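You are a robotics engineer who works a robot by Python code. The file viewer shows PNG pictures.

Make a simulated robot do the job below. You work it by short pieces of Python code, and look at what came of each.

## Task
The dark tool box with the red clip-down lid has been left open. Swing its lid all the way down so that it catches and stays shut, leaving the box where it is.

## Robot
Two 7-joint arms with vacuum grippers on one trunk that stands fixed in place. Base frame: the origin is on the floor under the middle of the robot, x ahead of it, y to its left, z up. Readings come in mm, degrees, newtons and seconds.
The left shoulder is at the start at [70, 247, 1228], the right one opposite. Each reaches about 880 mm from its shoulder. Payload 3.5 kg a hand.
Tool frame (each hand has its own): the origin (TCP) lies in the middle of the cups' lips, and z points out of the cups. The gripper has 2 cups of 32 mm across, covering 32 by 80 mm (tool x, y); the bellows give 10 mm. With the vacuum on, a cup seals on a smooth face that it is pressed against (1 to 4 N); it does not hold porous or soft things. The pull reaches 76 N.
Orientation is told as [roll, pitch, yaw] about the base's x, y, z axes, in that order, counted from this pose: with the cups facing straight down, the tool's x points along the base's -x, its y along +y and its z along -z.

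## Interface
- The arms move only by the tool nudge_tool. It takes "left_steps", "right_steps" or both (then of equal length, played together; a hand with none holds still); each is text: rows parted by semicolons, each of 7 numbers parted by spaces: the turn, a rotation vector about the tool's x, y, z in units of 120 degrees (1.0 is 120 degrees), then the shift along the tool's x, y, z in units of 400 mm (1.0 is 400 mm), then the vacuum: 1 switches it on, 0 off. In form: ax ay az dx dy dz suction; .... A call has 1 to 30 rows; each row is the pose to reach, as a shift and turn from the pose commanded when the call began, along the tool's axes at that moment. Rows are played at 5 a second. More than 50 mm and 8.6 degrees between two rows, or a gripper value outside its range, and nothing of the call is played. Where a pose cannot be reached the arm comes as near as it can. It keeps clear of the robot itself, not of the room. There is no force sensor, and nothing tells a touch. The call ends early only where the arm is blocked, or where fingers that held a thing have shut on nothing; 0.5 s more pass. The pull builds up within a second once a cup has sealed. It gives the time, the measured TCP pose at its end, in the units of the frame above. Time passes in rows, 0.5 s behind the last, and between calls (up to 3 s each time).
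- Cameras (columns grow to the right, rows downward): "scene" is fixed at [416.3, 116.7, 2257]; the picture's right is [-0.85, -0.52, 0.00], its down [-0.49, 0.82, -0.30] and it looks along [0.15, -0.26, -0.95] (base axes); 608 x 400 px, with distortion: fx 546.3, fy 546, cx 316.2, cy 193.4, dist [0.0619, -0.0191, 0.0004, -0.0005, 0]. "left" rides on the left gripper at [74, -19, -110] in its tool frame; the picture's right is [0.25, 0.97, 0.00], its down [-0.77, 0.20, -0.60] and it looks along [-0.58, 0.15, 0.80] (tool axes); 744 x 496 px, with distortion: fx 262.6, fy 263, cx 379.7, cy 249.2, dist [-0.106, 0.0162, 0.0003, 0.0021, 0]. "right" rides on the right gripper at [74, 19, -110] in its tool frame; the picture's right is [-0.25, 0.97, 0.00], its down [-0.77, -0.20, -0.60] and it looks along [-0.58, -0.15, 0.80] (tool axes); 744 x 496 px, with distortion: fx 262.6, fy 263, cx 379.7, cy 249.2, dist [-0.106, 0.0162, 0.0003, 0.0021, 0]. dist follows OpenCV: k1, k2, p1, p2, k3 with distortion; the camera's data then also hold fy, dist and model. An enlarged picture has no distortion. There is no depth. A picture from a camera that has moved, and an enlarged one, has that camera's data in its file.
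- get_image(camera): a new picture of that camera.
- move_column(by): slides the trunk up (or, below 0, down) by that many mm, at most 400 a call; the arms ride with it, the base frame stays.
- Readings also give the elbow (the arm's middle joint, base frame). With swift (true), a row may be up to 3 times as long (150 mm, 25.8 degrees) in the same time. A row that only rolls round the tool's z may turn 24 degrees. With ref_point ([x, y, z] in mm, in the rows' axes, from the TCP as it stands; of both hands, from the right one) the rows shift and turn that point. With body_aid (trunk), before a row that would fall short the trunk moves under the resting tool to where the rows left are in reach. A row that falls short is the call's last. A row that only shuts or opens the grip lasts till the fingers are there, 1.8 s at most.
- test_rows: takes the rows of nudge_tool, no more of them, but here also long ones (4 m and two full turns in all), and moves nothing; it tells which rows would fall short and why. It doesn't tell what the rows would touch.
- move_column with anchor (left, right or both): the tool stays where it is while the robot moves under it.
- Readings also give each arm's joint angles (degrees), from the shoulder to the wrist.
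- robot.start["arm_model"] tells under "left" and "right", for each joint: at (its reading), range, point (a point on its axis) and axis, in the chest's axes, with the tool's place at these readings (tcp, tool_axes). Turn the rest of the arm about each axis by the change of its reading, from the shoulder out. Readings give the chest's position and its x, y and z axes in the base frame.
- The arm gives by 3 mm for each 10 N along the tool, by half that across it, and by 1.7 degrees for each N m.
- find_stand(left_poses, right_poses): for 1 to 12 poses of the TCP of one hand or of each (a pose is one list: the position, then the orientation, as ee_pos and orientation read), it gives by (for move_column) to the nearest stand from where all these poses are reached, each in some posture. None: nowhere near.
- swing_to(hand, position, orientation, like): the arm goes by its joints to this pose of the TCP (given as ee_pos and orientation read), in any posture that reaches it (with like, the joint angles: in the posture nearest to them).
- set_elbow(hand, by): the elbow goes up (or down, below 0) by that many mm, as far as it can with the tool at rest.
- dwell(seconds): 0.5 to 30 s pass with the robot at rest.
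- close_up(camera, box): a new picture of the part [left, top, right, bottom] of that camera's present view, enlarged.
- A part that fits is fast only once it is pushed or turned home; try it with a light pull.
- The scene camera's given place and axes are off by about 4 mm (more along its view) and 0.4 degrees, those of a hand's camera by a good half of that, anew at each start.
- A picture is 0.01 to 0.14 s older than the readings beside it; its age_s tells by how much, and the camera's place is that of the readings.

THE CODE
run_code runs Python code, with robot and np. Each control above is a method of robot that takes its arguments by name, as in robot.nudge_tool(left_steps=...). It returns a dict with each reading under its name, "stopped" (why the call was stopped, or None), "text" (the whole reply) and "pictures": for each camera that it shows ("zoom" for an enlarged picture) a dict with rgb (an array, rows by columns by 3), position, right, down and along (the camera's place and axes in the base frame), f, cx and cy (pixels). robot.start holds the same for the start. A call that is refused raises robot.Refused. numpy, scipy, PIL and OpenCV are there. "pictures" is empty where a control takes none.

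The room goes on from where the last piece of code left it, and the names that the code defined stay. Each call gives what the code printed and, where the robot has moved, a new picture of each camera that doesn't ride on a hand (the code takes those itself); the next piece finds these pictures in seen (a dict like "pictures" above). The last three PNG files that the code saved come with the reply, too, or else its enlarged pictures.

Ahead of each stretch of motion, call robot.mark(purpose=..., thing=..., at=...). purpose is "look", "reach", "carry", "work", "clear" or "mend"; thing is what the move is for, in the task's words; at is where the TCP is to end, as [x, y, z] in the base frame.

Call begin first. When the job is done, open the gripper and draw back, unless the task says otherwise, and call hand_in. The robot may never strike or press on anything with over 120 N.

Request:
begin()

```text
The code runs in /workdir/runs/start0.
t: 0.0
left_ee_pos: [542.6, 100.5, 1261.3]
left_orientation: [0.0, -0.1, 0.0]
left_joint angles: [152.1, -0.1, 33.3, 84.4, 40.2, -66.7, -7.6]
left_elbow: [259.9, 227.9, 1531.4]
right_ee_pos: [509.0, -379.4, 1323.1]
right_orientation: [0.1, 0.1, 0.1]
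right_joint angles: [162.2, 0.9, -27.2, 86.7, -29.6, -75.1, 2.5]
right_elbow: [204.8, -266.2, 1559.5]
trunk travel left (down, up): [-724.0, 116.0]
chest position: [0.3, -0.3, 1228.9]
chest axes: [[1.0, 0.0002, -0.0001], [-0.0002, 1.0, 0.0001], [0.0001, -0.0001, 1.0]]
at 0 s; pictures: scene
```

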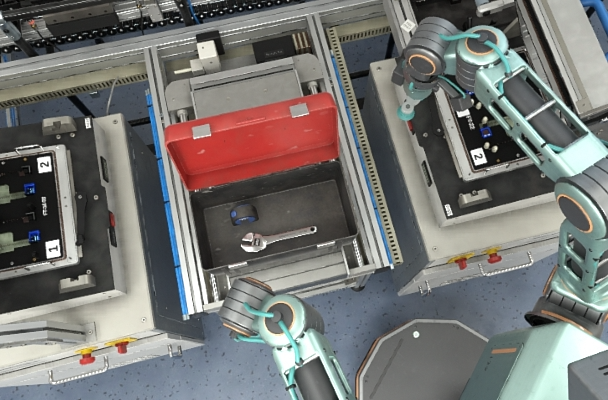

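```python
from PIL import Image
import json
print({k:(v if k!='pictures' else list(v.keys())) for k,v in robot.start.items()})
p=robot.start['pictures']['scene']
print({k:v for k,v in p.items() if k!='rgb'})
z=robot.close_up(camera='scene',box=[130,60,400,310])
Image.fromarray(z['pictures']['zoom']['rgb']).save('z.png')
print(z['text'])
L0=robot.get_image(camera='left');R0=robot.get_image(camera='right')
Image.fromarray(L0['pictures']['left']['rgb']).save('l.png')
Image.fromarray(R0['pictures']['right']['rgb']).save('r.png')
print(L0['text']);print(R0['text'])
```

```text
{'stopped': None, 'text': 't: 0.0\nleft_ee_pos: [542.6, 100.5, 1261.3]\nleft_orientation: [0.0, -0.1, 0.0]\nleft_joint angles: [152.1, -0.1, 33.3, 84.4, 40.2, -66.7, -7.6]\nleft_elbow: [259.9, 227.9, 1531.4]\nright_ee_pos: [509.0, -379.4, 1323.1]\nright_orientation: [0.1, 0.1, 0.1]\nright_joint angles: [162.2, 0.9, -27.2, 86.7, -29.6, -75.1, 2.5]\nright_elbow: [204.8, -266.2, 1559.5]\ntrunk travel left (down, up): [-724.0, 116.0]\nchest position: [0.3, -0.3, 1228.9]\nchest axes: [[1.0, 0.0002, -0.0001], [-0.0002, 1.0, 0.0001], [0.0001, -0.0001, 1.0]]', 't': 0.0, 'left_ee_pos': [542.6, 100.5, 1261.3], 'left_orientation': [0.0, -0.1, 0.0], 'left_joint angles': [152.1, -0.1, 33.3, 84.4, 40.2, -66.7, -7.6], 'left_elbow': [259.9, 227.9, 1531.4], 'right_ee_pos': [509.0, -379.4, 1323.1], 'right_orientation': [0.1, 0.1, 0.1], 'right_joint angles': [162.2, 0.9, -27.2, 86.7, -29.6, -75.1, 2.5], 'right_elbow': [204.8, -266.2, 1559.5], 'trunk travel left (down, up)': [-724.0, 116.0], 'chest position': [0.3, -0.3, 1228.9], 'chest axes': [[1.0, 0.0002, -0.0001], [-0.0002, 1.0, 0.0001], [0.0001, -0.0001, 1.0]], 'pictures': ['scene', 'right', 'left'], 'arm_model': {'left': {'at': [152.13, -0.09, 33.29, 84.36, 40.15, -66.67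, -7.59], 'range': [[-66.0, 170.0], [-23.0, 147.0], [-147.0, 147.0], [2.0, 144.0], [-84.0, 84.0], [-115.0, 115.0], [-172.0, 172.0]], 'point': [[69.8, 174.3, 0.1], [69.8, 246.8, 0.1], [119.9, 246.7, 94.8], [259.7, 229.3, 303.7], [471.9, 91.0, 254.8], [542.6, 100.4, 224.0], [542.6, 100.4, 169.0]], 'axis': [[0.0, -1.0, 0.0001], [-0.8841, 0.0001, 0.4673], [-0.4673, 0.0015, -0.8841], [0.4859, 0.8359, -0.2554], [0.3925, 0.0525, 0.9183], [0.1322, -0.9912, 0.0001], [-0.0001, 0.0001, 1.0]], 'slides': [False, False, False, False, False, False, False], 'tcp': [542.6, 100.4, 34.0], 'tool_axes': [[-1.0, -0.0002, -0.0001], [-0.0002, 1.0, -0.0001], [0.0001, -0.0001, -1.0]]}, 'right': {'at': [162.23, 0.87, -27.16, 86.74, -29.61, -75.1, 2.54], 'range': [[-66.0, 170.0], [-23.0, 147.0], [-147.0, 147.0], [2.0, 144.0], [-84.0, 84.0], [-115.0, 115.0], [-172.0, 172.0]], 'point': [[69.8, -174.1, 0.1], [69.8, -246.6, 0.1], [102.5, -248.2, 102.2], [205.1, -266.1, 331.6], [433.6, -382.7, 304.5], [508.6, -379.4, 284.6], [508.6, -379.4, 229.6]], 'axis': [[0.0, -1.0, 0.0001], [0.9523, 0.0, -0.3051], [0.305, -0.0151, 0.9522], [0.4389, 0.8896, -0.1265], [-0.2564, -0.0109, -0.9665], [0.044, -0.999, -0.0004], [0.0005, 0.0004, -1.0]], 'slides': [False, False, False, False, False, False, False], 'tcp': [508.7, -379.3, 94.6], 'tool_axes': [[-1.0, 0.0003, -0.0005], [0.0003, 1.0, 0.0004], [0.0005, 0.0004, -1.0]]}}}
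{'position': array([ 416.3,  116.7, 2257. ]), 'right': array([-0.8549, -0.5187,  0.    ]), 'down': array([-0.495 ,  0.8159, -0.2988]), 'along': array([ 0.155 , -0.2555, -0.9543]), 'f': 546.3, 'cx': 316.2, 'cy': 193.4, 'fy': 546.0, 'dist': array([ 0.0619, -0.0191,  0.0004, -0.0005,  0.    ]), 'model': 'radial', 'age_s': 0.051}
1.59 times; it has an f, cx and cy of its own
taken
taken
at 0 s; pictures: z.png, l.png, r.png
```

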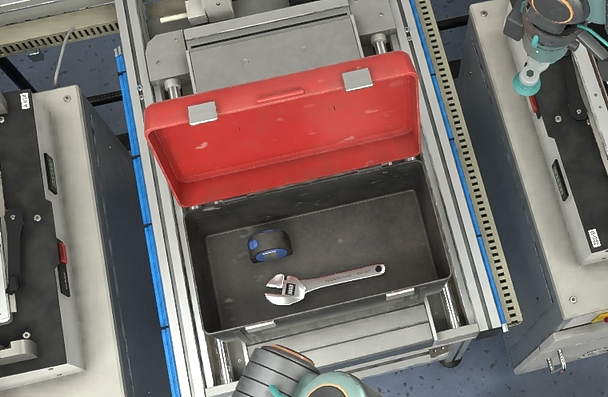

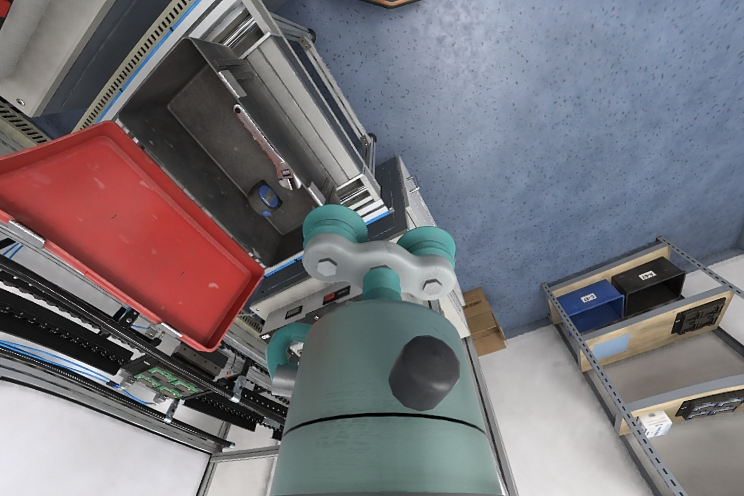

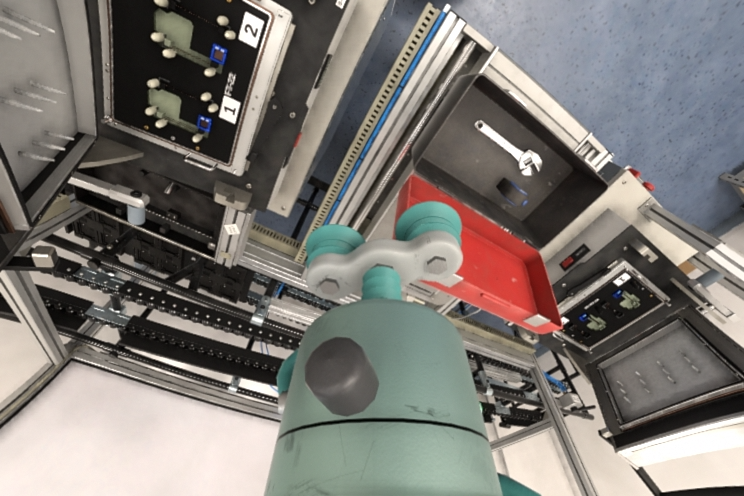

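```python
def cu(cam,box,name):
    z=robot.close_up(camera=cam,box=box)
    p=z['pictures']['zoom']
    Image.fromarray(p['rgb']).save(name)
    print(name,z['text'],{k:v for k,v in p.items() if k!='rgb'},p['rgb'].shape)
    return p
zs1=cu('scene',[150,80,270,200],'zs1.png')
zs2=cu('scene',[260,70,380,190],'zs2.png')
zs3=cu('scene',[180,160,380,300],'zs3.png')
```

```text
zs1.png 3.31 times; it has an f, cx and cy of its own {'position': array([ 416.3,  116.7, 2257. ]), 'right': array([-0.8549, -0.5187,  0.    ]), 'down': array([-0.495 ,  0.8159, -0.2988]), 'along': array([ 0.155 , -0.2555, -0.9543]), 'f': 1810.4, 'cx': 653.9, 'cy': 374.9, 'age_s': 0.051} (397, 608, 3)
zs2.png 3.31 times; it has an f, cx and cy of its own {'position': array([ 416.3,  116.7, 2257. ]), 'right': array([-0.8549, -0.5187,  0.    ]), 'down': array([-0.495 ,  0.8159, -0.2988]), 'along': array([ 0.155 , -0.2555, -0.9543]), 'f': 1810.4, 'cx': 291.2, 'cy': 408.1, 'age_s': 0.051} (397, 608, 3)
zs3.png 2.84 times; it has an f, cx and cy of its own {'position': array([ 416.3,  116.7, 2257. ]), 'right': array([-0.8549, -0.5187,  0.    ]), 'down': array([-0.495 ,  0.8159, -0.2988]), 'along': array([ 0.155 , -0.2555, -0.9543]), 'f': 1550.2, 'cx': 405.9, 'cy': 94.8, 'age_s': 0.051} (397, 608, 3)
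at 0 s; pictures: zs1.png, zs2.png, zs3.png
```

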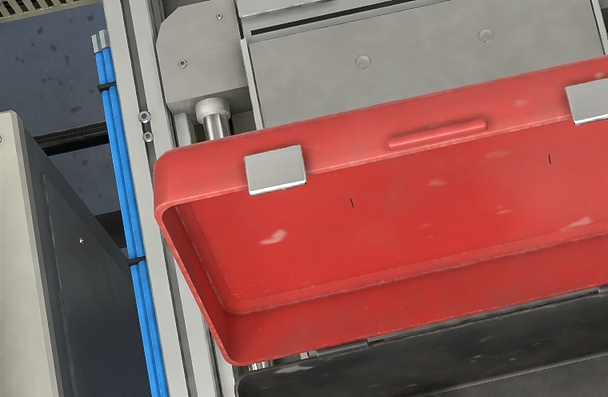

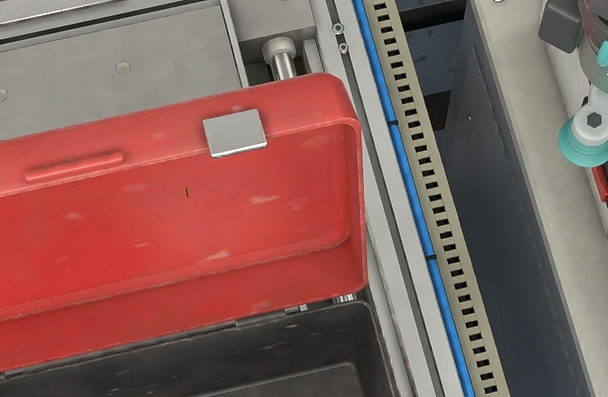

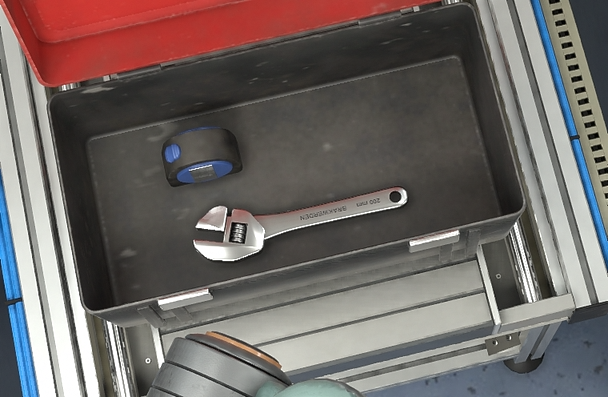

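```python
zl1=cu('left',[0,100,330,370],'zl1.png')
zl2=cu('left',[80,20,400,280],'zl2.png')
zr1=cu('right',[370,60,650,345],'zr1.png')
```

```text
zl1.png 1.52 times; it has an f, cx and cy of its own {'position': array([ 468.9,   80.8, 1370.9]), 'right': array([-2.529e-01,  9.675e-01, -3.000e-04]), 'down': array([0.7715, 0.2019, 0.6034]), 'along': array([ 0.5838,  0.1524, -0.7975]), 'f': 399.7, 'cx': 713.0, 'cy': 276.7, 'age_s': 0.05} (500, 744, 3)
zl2.png 1.59 times; it has an f, cx and cy of its own {'position': array([ 468.9,   80.8, 1370.9]), 'right': array([-2.529e-01,  9.675e-01, -3.000e-04]), 'down': array([0.7715, 0.2019, 0.6034]), 'along': array([ 0.5838,  0.1524, -0.7975]), 'f': 417.2, 'cx': 646.5, 'cy': 443.4, 'age_s': 0.05} (500, 744, 3)
zr1.png 1.51 times; it has an f, cx and cy of its own {'position': array([ 434.2, -361.1, 1432.3]), 'right': array([2.527e-01, 9.676e-01, 6.000e-04]), 'down': array([ 0.7705, -0.2017,  0.6047]), 'along': array([ 0.5852, -0.1524, -0.7964]), 'f': 397.3, 'cx': 140.7, 'cy': 336.1, 'age_s': 0.043} (500, 744, 3)
at 0 s; pictures: zl1.png, zl2.png, zr1.png
```

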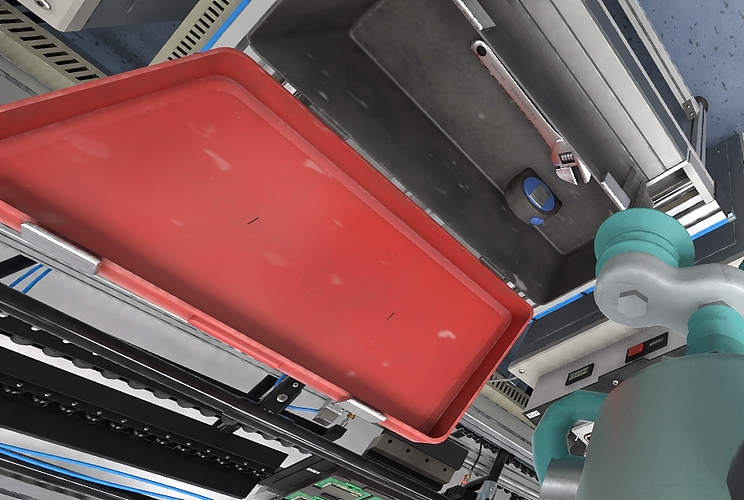

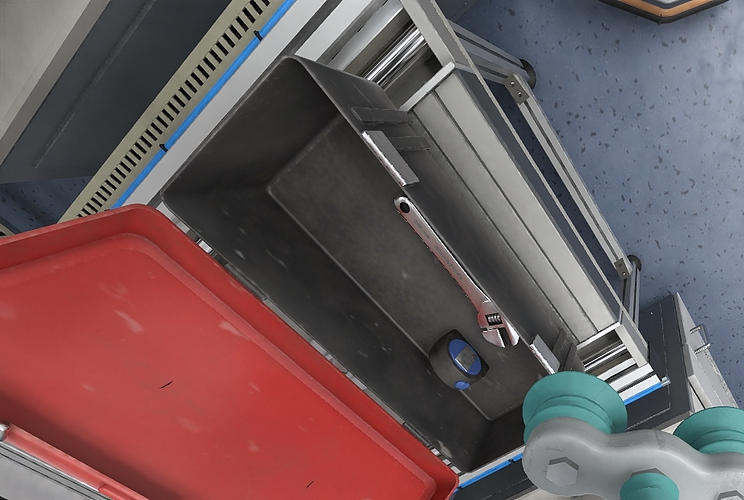

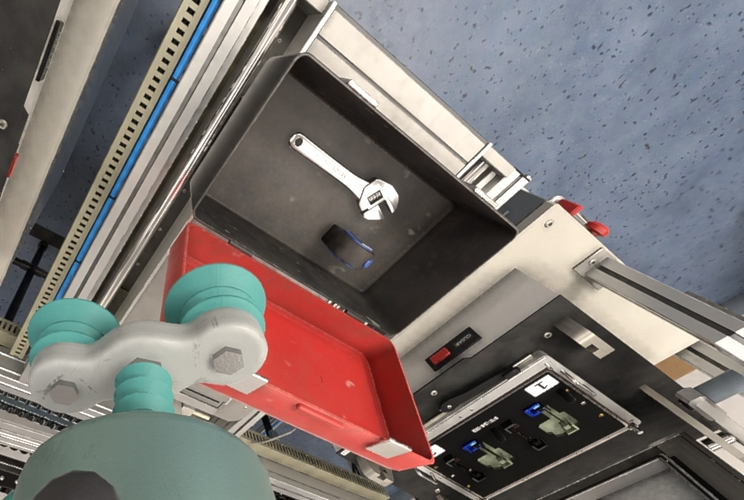

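```python
import cv2
np.set_printoptions(precision=1,suppress=True)
def ray(p,u,v):
    if 'dist' in p:
        K=np.array([[p['f'],0,p['cx']],[0,p.get('fy',p['f']),p['cy']],[0,0,1.]])
        x,y=cv2.undistortPointsIter(np.array([[[u,v]]],float),K,np.array(p['dist']),None,None,(3,100,1e-9))[0,0]
    else:
        x=(u-p['cx'])/p['f'];y=(v-p['cy'])/p['f']
    d=p['along']+x*p['right']+y*p['down']
    return np.array(p['position']),d/np.linalg.norm(d)
def tri(*obs):
    A=np.zeros((3,3));b=np.zeros(3);rs=[]
    for p,u,v in obs:
        o,d=ray(p,u,v);M=np.eye(3)-np.outer(d,d);A+=M;b+=M@o;rs.append((o,M))
    X=np.linalg.solve(A,b)
    return X,np.array([np.linalg.norm(M@(X-o)) for o,M in rs])
def proj(p,X):
    X=np.atleast_2d(X)-p['position']
    c=np.stack([X@p['right'],X@p['down'],X@p['along']],1)
    K=np.array([[p['f'],0,p['cx']],[0,p.get('fy',p['f']),p['cy']],[0,0,1.]])
    return cv2.projectPoints(c,np.zeros(3),np.zeros(3),K,np.array(p.get('dist',np.zeros(5)),float))[0][:,0]
F={
'lidTL':[(zs1,158,210),(zl1,437,442),(zr1,433,462)],
'lidBL':[(zs1,232,364),(zl1,532,310),(zr1,391,338)],
'lidBR':[(zs2,365,290),(zl1,232,48),(zr1,190,223)],
'boxFL':[(zs3,85,311),(zr1,517,233)],
'boxFR':[(zs3,524,212),(zl2,290,55),(zr1,303,53)],
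'boxBL':[(zs3,49,97),(zr1,392,336)],
'boxBR':[(zs3,470,5),(zl2,160,197),(zr1,193,213)],
's1':[(zs1,352,202),(zl1,390,316)],
's2':[(zs1,550,159),(zl1,253,221)],
'smudge':[(zs1,274,237),(zl1,446,334),(zr1,350,384)],
'hole':[(zs3,396,197),(zl2,404,207),(zr1,298,142)],
'latchL_a':[(zs1,249,194),(zl1,386,418),(zr1,412,451)],
'latchL_b':[(zs1,306,183),(zl1,351,400),(zr1,390,439)],
'latchL_c':[(zs1,245,156),(zr1,387,459)],
'latchR_a':[(zs2,211,157),(zl1,100,260)],
'latchR_b':[(zs2,267,146),(zl1,24,224)],
'catchR':[(zs3,459,233),(zl2,364,133)],
'catchR2':[(zs3,410,244),(zl2,404,185)],
}
P={}
for k,o in F.items():
    P[k],e=tri(*o);print(k,P[k],e)
```

```text
lidTL [ 945.6 -111.3 1128.1] [0.7 0.9 0.3]
lidBL [909.4 -75.2 935.7] [2.8 2.7 5.1]
lidBR [ 635.5 -348.   937.9] [4.2 3.1 1.4]
boxFL [766.3  71.3 927.5] [1.1 1.1]
boxFR [ 491.7 -201.4  925.8] [3.9 3.9 0.1]
boxBL [904.5 -70.9 929.6] [0. 0.]
boxBR [ 629.4 -342.2  926.6] [2.9 2.7 0.3]
s1 [ 878.5 -211.2 1019.8] [2.5 2.5]
s2 [ 773.6 -317.1 1018.1] [3.1 3.1]
smudge [ 918.3 -162.9 1000.8] [1.9 1.5 0.5]
hole [ 608.4 -175.4  817. ] [3.3 3.5 0.2]
latchL_a [ 896.1 -149.  1137.8] [2.1 2.2 1.6]
latchL_b [ 869.5 -175.1 1137. ] [3.  3.1 0.3]
latchL_c [ 914.9 -172.7 1134.1] [0.5 0.5]
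latchR_a [ 739.7 -308.2 1132.7] [1.6 1.6]
latchR_b [ 711.7 -332.8 1136.6] [3. 3.]
catchR [ 530.9 -156.   920.1] [3.5 3.5]
catchR2 [ 561.7 -123.5  926.5] [3.4 3.4]
at 0 s; pictures: none, as the robot has not moved
```

```python
zs4=cu('scene',[340,0,608,290],'zs4.png')
zs5=cu('scene',[370,5,510,135],'zs5.png')
zr2=cu('right',[90,0,470,290],'zr2.png')
```

```text
zs4.png 1.37 times; it has an f, cx and cy of its own {'position': array([ 416.3,  116.7, 2257. ]), 'right': array([-0.9, -0.5,  0. ]), 'down': array([-0.5,  0.8, -0.3]), 'along': array([ 0.2, -0.3, -1. ]), 'f': 751.0, 'cx': 172.4, 'cy': 264.1, 'age_s': 0.051} (397, 608, 3)
zs5.png 3.07 times; it has an f, cx and cy of its own {'position': array([ 416.3,  116.7, 2257. ]), 'right': array([-0.9, -0.5,  0. ]), 'down': array([-0.5,  0.8, -0.3]), 'along': array([ 0.2, -0.3, -1. ]), 'f': 1678.3, 'cx': -73.7, 'cy': 575.0, 'age_s': 0.051} (397, 608, 3)
zr2.png 1.43 times; it has an f, cx and cy of its own {'position': array([ 434.2, -361.1, 1432.3]), 'right': array([0.3, 1. , 0. ]), 'down': array([ 0.8, -0.2,  0.6]), 'along': array([ 0.6, -0.2, -0.8]), 'f': 374.6, 'cx': 553.7, 'cy': 433.1, 'age_s': 0.043} (500, 744, 3)
at 0 s; pictures: zs4.png, zs5.png, zr2.png
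```

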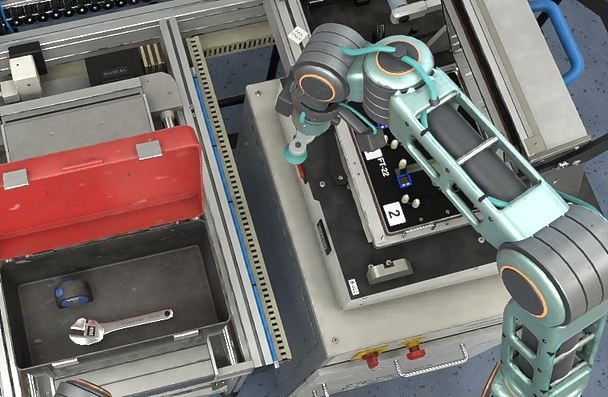

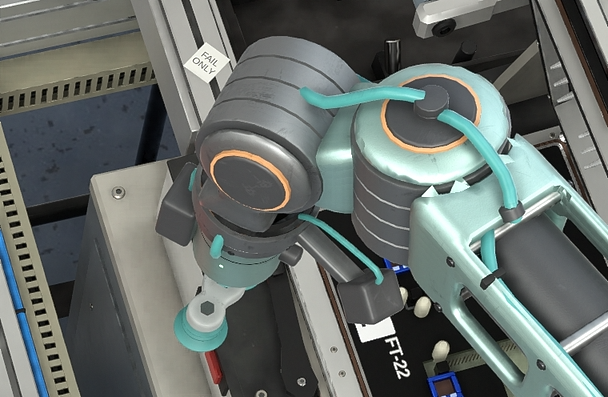

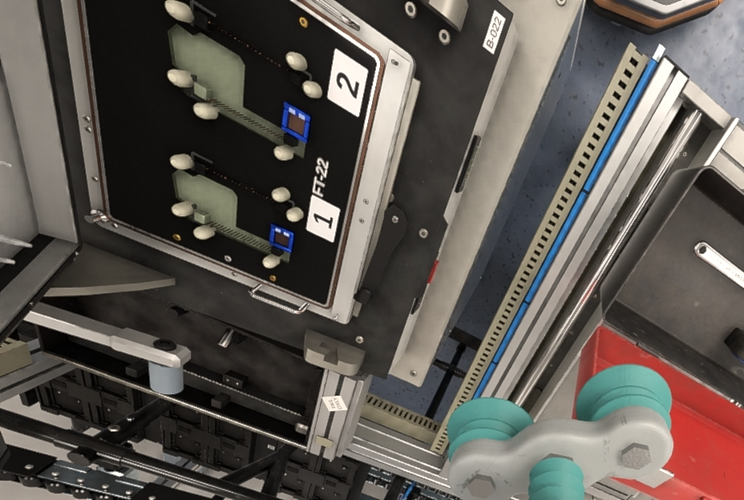

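```python
U=np.array([1,1,0])/2**.5; W=np.array([-1,1,0])/2**.5; Z=np.array([0,0,1.])
H0=np.array([770,-210,932.])
def bx(X): d=np.array(X)-H0; return np.array([d@U,d@W,X[2]])
G={
'label2':[(zs4,393,213),(zr2,346,83)],
'B022':[(zs4,353,287),(zr2,494,32)],
'FAIL':[(zs5,207,62),(zr2,333,403)],
'screw':[(zs5,119,192),(zr2,414,376)],
'blue2':[(zs4,404,181),(zr2,296,123)],
'ductend':[(zs4,283,360),(zr2,640,48)],
}
for k,o in G.items():
    P[k],e=tri(*o);print(k,P[k],e)
for k in P: print(k,bx(P[k]))
```

```text
label2 [ 325.5 -558.8  894.9] [0.3 0.3]
B022 [ 322.3 -397.4  861.7] [1.3 1.3]
FAIL [ 677.4 -823.7  881.8] [2.3 2.3]
screw [ 691.1 -693.9  821.8] [1.2 1.2]
blue2 [ 335.3 -645.3  867.6] [0.7 0.7]
ductend [ 363.9 -228.2  754.5] [0.8 0.8]
lidTL [ 193.9  -54.4 1128.1]
lidBL [193.8  -3.2 935.7]
lidBR [-192.7   -2.4  937.9]
boxFL [196.3 201.5 927.5]
boxFR [-190.7  202.8  925.8]
boxBL [193.5   3.3 929.6]
boxBR [-192.9    6.   926.6]
s1 [  75.9  -77.6 1019.8]
s2 [ -73.2  -78.3 1018.1]
smudge [ 138.2  -71.6 1000.8]
hole [-89.8 138.7 817. ]
latchL_a [ 132.3  -46.  1137.8]
latchL_b [  95.   -45.6 1137. ]
latchL_c [ 128.8  -76.1 1134.1]
latchR_a [ -90.8  -48.  1132.7]
latchR_b [-128.1  -45.6 1136.6]
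catchR [-130.8  207.3  920.1]
catchR2 [-86.1 208.5 926.5]
label2 [-561.    67.7  894.9]
B022 [-449.1  184.   861.7]
FAIL [-499.4 -368.5  881.8]
screw [-397.9 -286.4  821.8]
blue2 [-615.1   -0.4  867.6]
ductend [-300.   274.3  754.5]
at 0 s; pictures: none, as the robot has not moved
```

```python
zr3=cu('right',[375,145,465,235],'zr3.png')
zr4=cu('right',[480,235,590,345],'zr4.png')
zl3=cu('left',[0,100,180,260],'zl3.png')
```

```text
zr3.png 5.40 times; it has an f, cx and cy of its own {'position': array([ 434.2, -361.1, 1432.3]), 'right': array([0.3, 1. , 0. ]), 'down': array([ 0.8, -0.2,  0.6]), 'along': array([ 0.6, -0.2, -0.8]), 'f': 1417.4, 'cx': 148.7, 'cy': 577.0, 'age_s': 0.043} (500, 744, 3)
zr4.png 4.20 times; it has an f, cx and cy of its own {'position': array([ 434.2, -361.1, 1432.3]), 'right': array([0.3, 1. , 0. ]), 'down': array([ 0.8, -0.2,  0.6]), 'along': array([ 0.6, -0.2, -0.8]), 'f': 1103.7, 'cx': -320.4, 'cy': 64.0, 'age_s': 0.043} (500, 744, 3)
zl3.png 2.57 times; it has an f, cx and cy of its own {'position': array([ 468.9,   80.8, 1370.9]), 'right': array([-0.3,  1. , -0. ]), 'down': array([0.8, 0.2, 0.6]), 'along': array([ 0.6,  0.2, -0.8]), 'f': 674.9, 'cx': 1203.9, 'cy': 467.2, 'age_s': 0.05} (500, 744, 3)
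at 0 s; pictures: zr3.png, zr4.png, zl3.png
```

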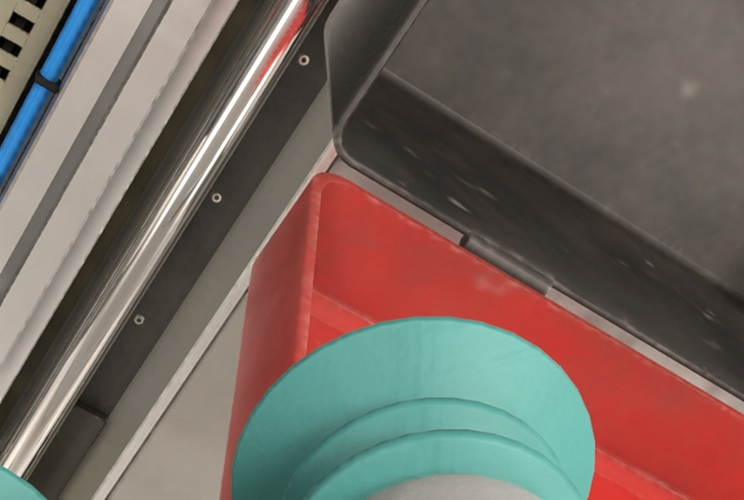

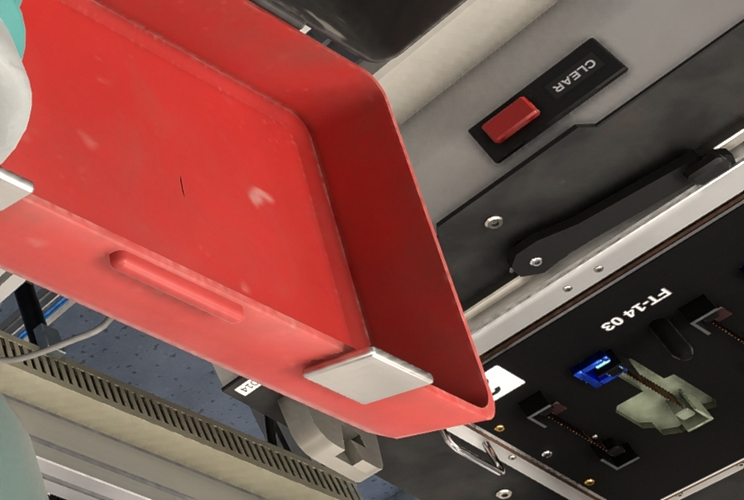

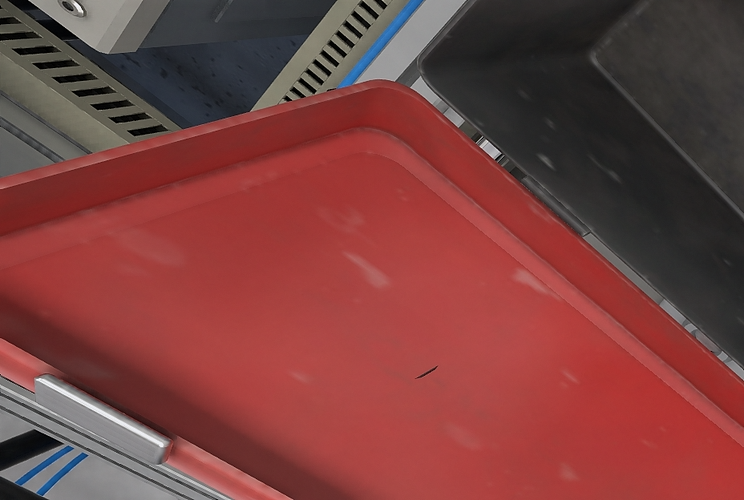

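```python
def B(u,w,z): return np.array([H0[0],H0[1],0])+u*U+w*W+z*Z
def onplane(p,uu,vv,X0,n):
    o,d=ray(p,uu,vv);return o+d*((X0-o)@n)/(d@n)
hw,hz=-2.,929.
def lid(u,r,d,th):
    t=np.radians(th); er=np.cos(t)*W+np.sin(t)*Z; en=-np.sin(t)*W+np.cos(t)*Z
    return B(u,hw,hz)+r*er+d*en
def lc(X,th=105):
    t=np.radians(th); er=np.cos(t)*W+np.sin(t)*Z; en=-np.sin(t)*W+np.cos(t)*Z
    d=X-B(0,hw,hz);return np.array([d@U,d@er,d@en])
for q in [(320,195),(308,350),(252,265),(225,490)]:
    print(q,lc(onplane(zr3,*q,B(-197,0,0),U)))
t=np.radians(105); er=np.cos(t)*W+np.sin(t)*Z
for q in [(100,122),(300,76),(100,180),(330,123)]:
    print(q,lc(onplane(zs2,*q,lid(0,209,0,105),er)))
print(lc(tri((zs1,160,152),(zr4,395,438))[0]))
print('knuckle',bx(tri((zr3,550,286),(zl3,587,230),(zs2,237,322))[0]),tri((zr3,550,286),(zl3,587,230),(zs2,237,322))[1])
def overlay(p,name,th=105,extra=[]):
    im=p['rgb'].copy()
    def line(a,b,c):
        pts=proj(p,np.linspace(a,b,20))
        cv2.polylines(im,[np.round(pts*16).astype(np.int32)],False,c,1,cv2.LINE_AA,4)
    for d in (0,45):
        c=[lid(-197,4,d,th),lid(198,4,d,th),lid(198,209,d,th),lid(-197,209,d,th)]
        for i in range(4): line(c[i],c[(i+1)%4],(0,255,0) if d==0 else (0,255,255))
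    c=[lid(-197,4,0,0),lid(198,4,0,0),lid(198,209,0,0),lid(-197,209,0,0)]
    for i in range(4): line(c[i],c[(i+1)%4],(255,255,0))
    for a,b in extra: line(a,b,(255,0,255))
    Image.fromarray(im).save(name)
overlay(z['pictures']['zoom'],'o1.png');overlay(zl1,'o2.png');overlay(zr1,'o3.png')
```

```text
(320, 195) [-197.    34.5   -7.5]
(308, 350) [-197.   116.5   -8.8]
(252, 265) [-197.    25.5   37.2]
(225, 490) [-197.   142.7   34.8]
(100, 122) [-24.5 209.   43.4]
(300, 76) [-167.6  209.    45.1]
(100, 180) [-15.5 209.   -7.5]
(330, 123) [-177.4  209.    -2.4]
[186.7 209.1  43.3]
knuckle [-90.    0.4 929.5] [1.3 2.7 3.8]
at 0 s; pictures: o1.png, o2.png, o3.png
```

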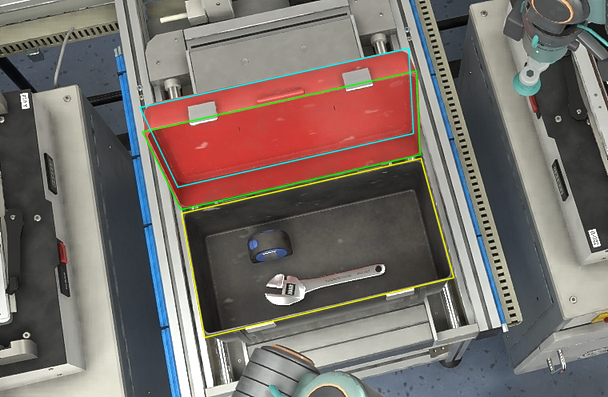

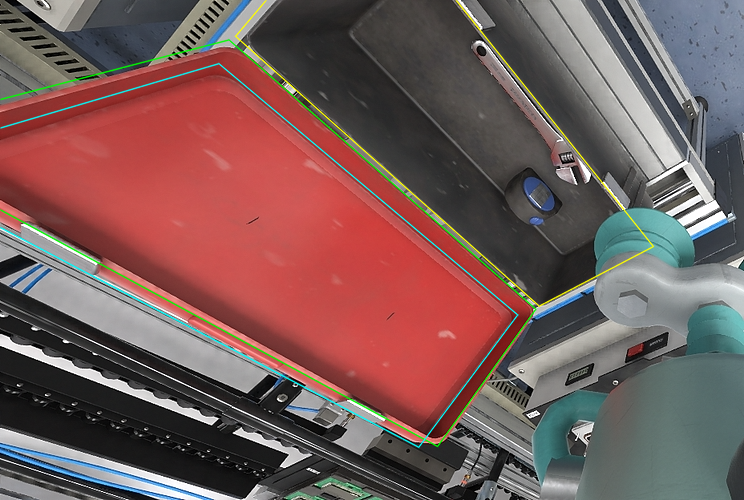

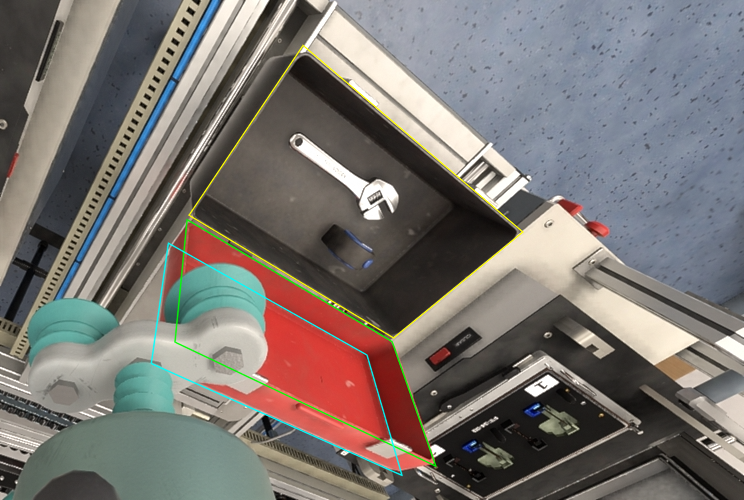

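```python
from scipy.spatial.transform import Rotation as Rot, Slerp
from scipy.optimize import least_squares
D0=np.diag([-1.,1,-1])
def o2R(o): return Rot.from_euler('xyz',o,degrees=True).as_matrix()@D0
def R2o(R): return Rot.from_matrix(R@D0.T).as_euler('xyz',degrees=True)
AM=robot.start['arm_model']; chest=np.array(robot.start['chest position'])
def fk(q,side='right',ch=None):
    m=AM[side];R=np.eye(3);t=np.zeros(3);pts=[]
    ch=chest if ch is None else ch
    for i in range(7):
        p=np.array(m['point'][i]);a=np.array(m['axis'][i])
        pts.append(R@p+t+ch)
        Ri=Rot.from_rotvec(a*np.radians(q[i]-m['at'][i])).as_matrix()
        t=t+R@(p-Ri@p);R=R@Ri
    return R@np.array(m['tcp'])+t+ch,R@np.array(m['tool_axes']).T,np.array(pts)
def ik(p,R,q0,side='right',ch=None):
    lo,hi=np.array(AM[side]['range']).T
    def f(q):
        pp,RR,_=fk(q,side,ch)
        return np.r_[pp-p,300*Rot.from_matrix(RR@R.T).as_rotvec(),0.02*(q-q0)]
    s=least_squares(f,np.clip(q0,lo+2.1,hi-2.1),bounds=(lo+2,hi-2))
    return s.x,np.linalg.norm(s.fun[:6])
def axes(th):
    t=np.radians(th); return np.cos(t)*W+np.sin(t)*Z, -np.sin(t)*W+np.cos(t)*Z
def Rside(th,s):
    er,en=axes(th);x=s*en;return np.stack([x,np.cross(U,x),U],1)
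def interp(p0,R0,p1,R1,n):
    sl=Slerp([0,1],Rot.from_matrix([R0,R1]))
    return [(p0+(p1-p0)*a,sl(a).as_matrix()) for a in np.arange(1,n+1)/n]
def rows(p0,R0,poses,vac):
    out=[]
    for i,(p,R) in enumerate(poses):
        rv=np.degrees(Rot.from_matrix(R0.T@R).as_rotvec())/120; d=R0.T@(p-p0)/400
        v=vac[i] if hasattr(vac,'__len__') else vac
        out.append(' '.join('%.5f'%x for x in np.r_[rv,d])+' %d'%v)
    return '; '.join(out)
st=robot.start
p0=np.array(st['right_ee_pos']);R0=o2R(st['right_orientation']);q0=np.array(st['right_joint angles'])
for s in (-1,1):
    print('s',s)
    path=interp(p0,R0,lid(-240,150,20,105),Rside(105,s),10)+[(lid(-195,150,20,th),Rside(th,s)) for th in range(105,-1,-15)]
    q=q0
    for p,R in path:
        q,e=ik(p,R,q);pts=fk(q)[2];print(q,round(e,1),'elb',pts[3],'j5',bx(pts[4]),'j6',bx(pts[5]))
    try: print(robot.test_rows(right_steps=rows(p0,R0,path,0))['text'])
    except Exception as ex: print(ex)
```

```text
s -1
[161.5   8.9 -23.3  87.1 -28.9 -71.6   7.3] 0.0 elb [ 208.6 -314.3 1552.8] j5 [-383.    85.3 1505.2] j6 [-325.2   37.5 1485.1]
[160.4  16.7 -20.2  87.7 -28.8 -67.2  11.3] 0.0 elb [ 211.3 -359.5 1538.8] j5 [-406.3   58.7 1472.3] j6 [-346.5   13.4 1452.2]
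[158.8  24.2 -17.6  88.3 -29.2 -62.2  14.6] 0.0 elb [ 213.9 -402.  1518.5] j5 [-428.9   35.2 1434.2] j6 [-367.2   -7.7 1414.5]
[156.7  31.7 -15.1  88.7 -30.1 -56.9  17.1] 0.0 elb [ 216.3 -441.5 1492.3] j5 [-449.9   15.1 1391.4] j6 [-386.4  -25.4 1372.6]
[153.6  39.1 -12.2  88.8 -31.6 -51.5  19.1] 0.0 elb [ 218.6 -477.3 1460.2] j5 [-468.6   -1.3 1343.9] j6 [-403.3  -39.6 1326.9]
[149.2  46.4  -8.4  88.4 -33.7 -46.2  20.8] 0.0 elb [ 221.  -508.6 1422.2] j5 [-484.1  -13.7 1292.4] j6 [-417.1  -50.3 1278.1]
[142.6  53.2  -2.9  87.3 -36.8 -41.2  22.4] 0.0 elb [ 224.1 -533.8 1379.2] j5 [-495.6  -22.2 1237.2] j6 [-427.1  -57.4 1227. ]
[132.5  58.8   5.1  85.1 -41.7 -36.3  24.7] 0.0 elb [ 229.5 -550.8 1332.9] j5 [-502.5  -27.1 1179.1] j6 [-432.9  -61.2 1174.5]
[118.2  61.6  15.4  81.2 -49.6 -30.9  28.6] 0.0 elb [ 240.4 -557.2 1286.5] j5 [-504.3  -29.3 1118.8] j6 [-433.9  -62.  1121.4]
[101.9  61.   26.1  75.2 -59.8 -24.5  34.3] 0.0 elb [ 257.  -552.7 1240. ] j5 [-500.7  -29.7 1058.1] j6 [-430.   -60.1 1068.7]
[ 99.3  55.8  29.1  72.5 -58.4 -20.9  35.4] 0.0 elb [ 285.1 -533.8 1236.7] j5 [-457.6  -34.2 1059.1] j6 [-385.   -60.1 1068.7]
[108.2  56.9  20.8  85.  -57.2 -15.8  14.4] 0.0 elb [ 273.3 -540.1 1265.3] j5 [-459.7   -1.5 1073.7] j6 [-385.  -22. 1079.]
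[113.5  56.8  14.5  95.  -57.7 -11.   -6.3] 0.0 elb [ 267.5 -541.5 1282.2] j5 [-461.2   32.2 1076.8] j6 [-385.    17.5 1079. ]
[114.7  55.8  10.7 102.7 -59.7  -6.7 -27.3] 0.0 elb [ 269.6 -539.1 1287.2] j5 [-462.1   64.8 1068.4] j6 [-385.    55.7 1068.9]
[111.9  54.2   9.2 107.8 -63.3  -3.1 -48.3] 0.0 elb [ 279.3 -533.6 1279.9] j5 [-462.5   94.2 1049.4] j6 [-385.    89.9 1049.2]
[105.8  52.    9.6 110.  -67.8  -0.5 -68.9] 0.0 elb [ 294.3 -525.  1260.6] j5 [-462.7  118.6 1021.4] j6 [-385.   117.8 1021.3]
[ 97.9  49.1  11.2 108.9 -72.7   1.2 -87.8] 0.0 elb [ 310.3 -513.1 1231.8] j5 [-462.6  136.1  986.8] j6 [-385.   137.6  987.1]
[  89.7   46.    13.1  104.4  -77.3    2.2 -104.2] 0.0 elb [ 323.2 -498.9 1197.5] j5 [-462.6  145.1  948.3] j6 [-385.   147.9  949. ]
every row is in reach
s 1
[162.4  -3.8 -32.1  95.  -30.8 -58.1 -10. ] 0.0 elb [ 203.1 -239.5 1561.9] j5 [-367.1  132.7 1513.3] j6 [-317.5   80.2 1484.6]
[162.2  -5.9 -34.8 102.8 -31.4 -41.  -22.4] 0.0 elb [ 203.3 -227.6 1561.3] j5 [-378.7  143.8 1486.6] j6 [-334.2   91.8 1449.9]
[161.2  -5.2 -36.2 109.5 -32.6 -24.3 -35.3] 0.0 elb [ 208.9 -232.9 1559.3] j5 [-395.   145.8 1453.9] j6 [-353.2   97.6 1409.6]
[159.   -1.4 -36.8 114.3 -35.6  -8.7 -49.8] 0.0 elb [ 221.2 -257.  1554. ] j5 [-415.4  137.6 1415. ] j6 [-373.    96.5 1364.6]
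[155.5   5.6 -36.8 116.5 -41.1   4.2 -66.8] 0.0 elb [ 239.4 -300.2 1540.5] j5 [-439.7  118.9 1368.8] j6 [-392.   88. 1316.]
[150.4  15.  -35.8 115.3 -49.6  12.3 -86.3] 0.0 elb [ 260.3 -357.1 1512.3] j5 [-465.9   91.8 1313.6] j6 [-408.8   71.6 1265.1]
[ 143.1   25.1  -33.2  110.1  -60.1   14.3 -105.4] 0.0 elb [ 280.7 -413.8 1466.4] j5 [-488.8   60.  1251. ] j6 [-422.    47.8 1213.4]
[ 133.3   33.6  -28.1  100.7  -70.5   11.3 -120.2] 0.0 elb [ 299.5 -456.8 1407.6] j5 [-503.8   24.9 1186.7] j6 [-430.4   17.1 1162.5]
[ 120.5   39.5  -20.5   86.3  -80.2    6.1 -128.5] 0.0 elb [ 316.7 -482.3 1340.3] j5 [-509.9  -15.1 1125.7] j6 [-433.3  -19.3 1113.9]
[ 104.8   47.8   -0.3   67.9  -82.    -7.2 -133.1] 0.0 elb [ 310.  -511.5 1260.3] j5 [-507.   -51.9 1063.6] j6 [-430.   -60.2 1068.8]
[ 102.8   43.6    3.1   65.6  -78.7   -4.4 -131.8] 0.0 elb [ 330.5 -491.9 1256.5] j5 [-462.4  -55.2 1065.5] j6 [-385.   -60.2 1068.8]
[ 110.4   41.6   -4.5   79.2  -80.2   -0.3 -154.3] 0.0 elb [ 329.9 -485.8 1292.5] j5 [-462.7  -21.6 1078.9] j6 [-385.   -22.1 1079.1]
[ 113.7   38.3   -9.5   85.7  -82.     1.9 -170. ] 20.7 elb [ 336.4 -472.1 1312.4] j5 [-457.3   -3.6 1089.3] j6 [-379.8    0.4 1086.7]
[ 113.5   32.7  -12.8   80.1  -82.     1.7 -170. ] 90.8 elb [ 354.4 -445.7 1319.8] j5 [-432.2  -23.6 1112.5] j6 [-355.5  -15.4 1103.7]
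[ 111.7   22.   -20.6   75.3  -82.     9.7 -170. ] 158.0 elb [ 384.8 -390.8 1322.8] j5 [-384.9  -31.9 1135.3] j6 [-312.7  -16.  1111.4]
[ 99.9 -21.  -27.9 112.   45.2 113.  -76.3] 88.7 elb [ 408.5 -132.4 1259.9] j5 [-282.6  204.2 1039.5] j6 [-328.6  144.1 1021.9]
[ 96.9 -21.  -25.2 111.7  43.6 113.  -97. ] 87.4 elb [ 409.3 -131.2 1241.5] j5 [-283.3  221.3 1014.6] j6 [-329.   163.   991.1]
[  90.5  -21.   -27.2  107.1   39.7  113.  -116.2] 83.0 elb [ 408.9 -132.1 1204. ] j5 [-287.6  221.6  978.1] j6 [-332.   164.5  950. ]
right hand would fall short: row 13, 14, 15 (row 13: joint 5, 7 at its end (1 is at the shoulder); short by 6.0 mm and 2.0 degrees; another posture of the arm reaches the last pose; with body_aid the robot looks for a place from which the rows are in reach)
at 0 s; pictures: scene
```

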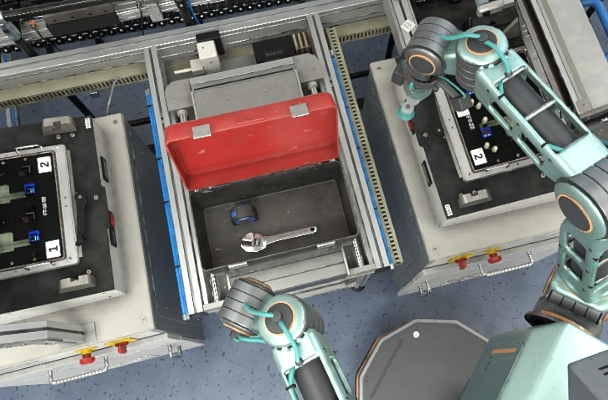

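```python
zs6=cu('scene',[410,130,530,230],'zs6.png')
zr5=cu('right',[200,0,380,110],'zr5.png')
zs7=cu('scene',[205,265,345,385],'zs7.png')
```

```text
zs6.png 3.98 times; it has an f, cx and cy of its own {'position': array([ 416.3,  116.7, 2257. ]), 'right': array([-0.9, -0.5,  0. ]), 'down': array([-0.5,  0.8, -0.3]), 'along': array([ 0.2, -0.3, -1. ]), 'f': 2171.8, 'cx': -303.5, 'cy': 251.5, 'age_s': 0.051} (397, 608, 3)
zr5.png 3.38 times; it has an f, cx and cy of its own {'position': array([ 434.2, -361.1, 1432.3]), 'right': array([0.3, 1. , 0. ]), 'down': array([ 0.8, -0.2,  0.6]), 'along': array([ 0.6, -0.2, -0.8]), 'f': 886.4, 'cx': 729.1, 'cy': 984.1, 'age_s': 0.043} (500, 744, 3)
zs7.png 3.34 times; it has an f, cx and cy of its own {'position': array([ 416.3,  116.7, 2257. ]), 'right': array([-0.9, -0.5,  0. ]), 'down': array([-0.5,  0.8, -0.3]), 'along': array([ 0.2, -0.3, -1. ]), 'f': 1823.0, 'cx': 440.7, 'cy': -238.3, 'age_s': 0.051} (397, 608, 3)
at 0 s; pictures: zs6.png, zr5.png, zs7.png
```

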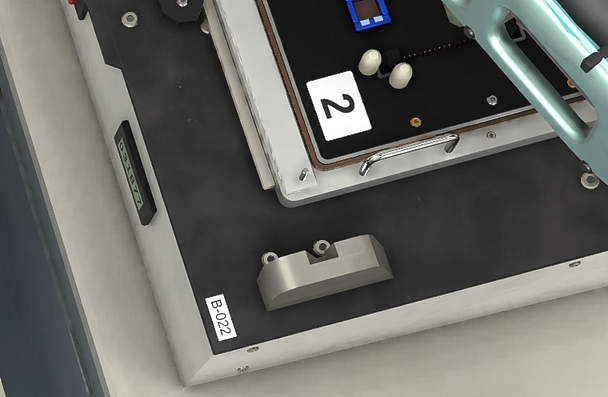

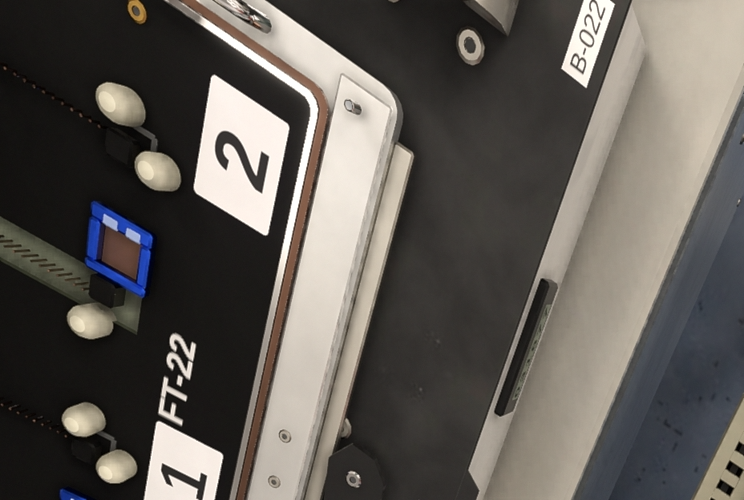

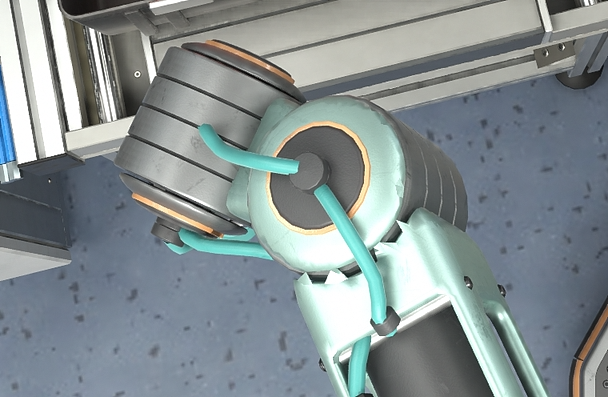

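```python
print('pin',bx(tri((zs6,305,172),(zr5,349,105))[0]),'screw',bx(tri((zs6,269,259),(zr5,470,47))[0]),'corner',bx(tri((zs6,283,200),(zr5,393,96))[0]))
def ease(n,k=0.25):
    t=(np.arange(n)+.5)/n; v=np.minimum(1,np.minimum(t,1-t)/k); return np.cumsum(v)/v.sum()
def smooth(p0,R0,p1,R1,n):
    sl=Slerp([0,1],Rot.from_matrix([R0,R1]))
    return [(p0+(p1-p0)*a,sl(min(a,1)).as_matrix()) for a in ease(n)]
def steps(p0,R0,path):
    ps=[(p0,R0)]+path
    return max(np.linalg.norm(b[0]-a[0]) for a,b in zip(ps,ps[1:])),max(np.degrees(Rot.from_matrix(a[1].T@b[1]).magnitude()) for a,b in zip(ps,ps[1:]))
RG,DG=125,20
p1,R1=lid(-232,RG,DG,105),Rside(105,-1)
path=smooth(p0,R0,p1,R1,16)
print(steps(p0,R0,path))
full=path+[(lid(-193,RG,DG,th),Rside(th,-1)) for th in range(105,-1,-15)]
tr=robot.test_rows(right_steps=rows(p0,R0,full,0))['text'];print(tr)
if 'every row' in tr:
    robot.mark(purpose='reach',thing='red lid of the tool box',at=p1.tolist())
    r=robot.nudge_tool(right_steps=rows(p0,R0,path,0));print(r['text'])
    cp,cR=p1,R1
    print(p1,R2o(R1))
    A1=robot.get_image(camera='right')['pictures']['right']
    Image.fromarray(A1['rgb']).save('a1.png')
    za=cu('right',[150,80,620,400],'za.png');overlay(za,'o1.png')
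```

```text
pin [-524.3  109.2  895.5] screw [-492.7  153.8  865.2] corner [-510.8  121.   881.9]
(np.float64(25.933071485032492), np.float64(8.704928731058676))
every row is in reach
Traceback (most recent call last):
  File "code11", line 19, in <module>
    r=robot.nudge_tool(right_steps=rows(p0,R0,path,0));print(r['text'])
Refused: row 5 steps farther than a row can; nothing moved
at 0 s; pictures: scene
```

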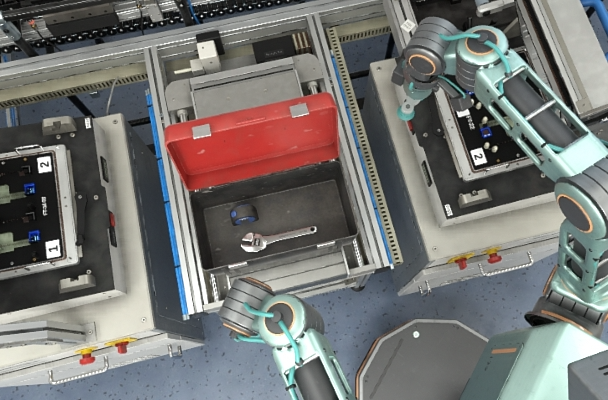

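```python
path=smooth(p0,R0,p1,R1,18)
print(steps(p0,R0,path))
robot.mark(purpose='reach',thing='red lid of the tool box',at=p1.tolist())
r=robot.nudge_tool(right_steps=rows(p0,R0,path,0));print(r['text'])
cp,cR=p1,R1
print(p1,R2o(R1))
A1=robot.get_image(camera='right')['pictures']['right']
Image.fromarray(A1['rgb']).save('a1.png')
za=cu('right',[150,80,620,400],'za.png');overlay(za,'o1.png')
```

```text
(np.float64(22.95714524904517), np.float64(7.706002483232277))
t: 3.4
left_ee_pos: [543.0, 100.9, 1260.8]
left_orientation: [-0.1, -0.1, 0.0]
left_joint angles: [152.1, -0.2, 33.4, 84.3, 40.1, -66.7, -7.5]
left_elbow: [263.0, 227.5, 1532.9]
right_ee_pos: [617.4, -402.7, 1102.7]
right_orientation: [71.6, 6.1, -38.2]
right_joint angles: [130.6, 58.0, 6.1, 85.8, -40.3, -35.4, 22.3]
right_elbow: [238.8, -550.6, 1327.9]
right joints allow a turn about the tool's z of: [170.0, -210.0]
trunk travel left (down, up): [-725.0, 115.0]
chest position: [0.3, 1.9, 1228.6]
chest axes: [[1.0, 0.0001, -0.0006], [-0.0001, 1.0, -0.0013], [0.0006, 0.0013, 1.0]]
stopped in row 15 (right hand): the arm was blocked; the commanded pose is now the measured one
[ 643.9 -412.  1044.6] [ 90.  15. -45.]
za.png 1.37 times; it has an f, cx and cy of its own {'position': array([ 502.7, -438.4, 1164.1]), 'right': array([0.5, 0. , 0.9]), 'down': array([ 0.2, -1. , -0.1]), 'along': array([ 0.9,  0.2, -0.5]), 'f': 359.1, 'cx': 366.2, 'cy': 265.9, 'age_s': 0.044} (500, 744, 3)
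at 3 s; pictures: scene, a1.png, za.png, o1.png
```

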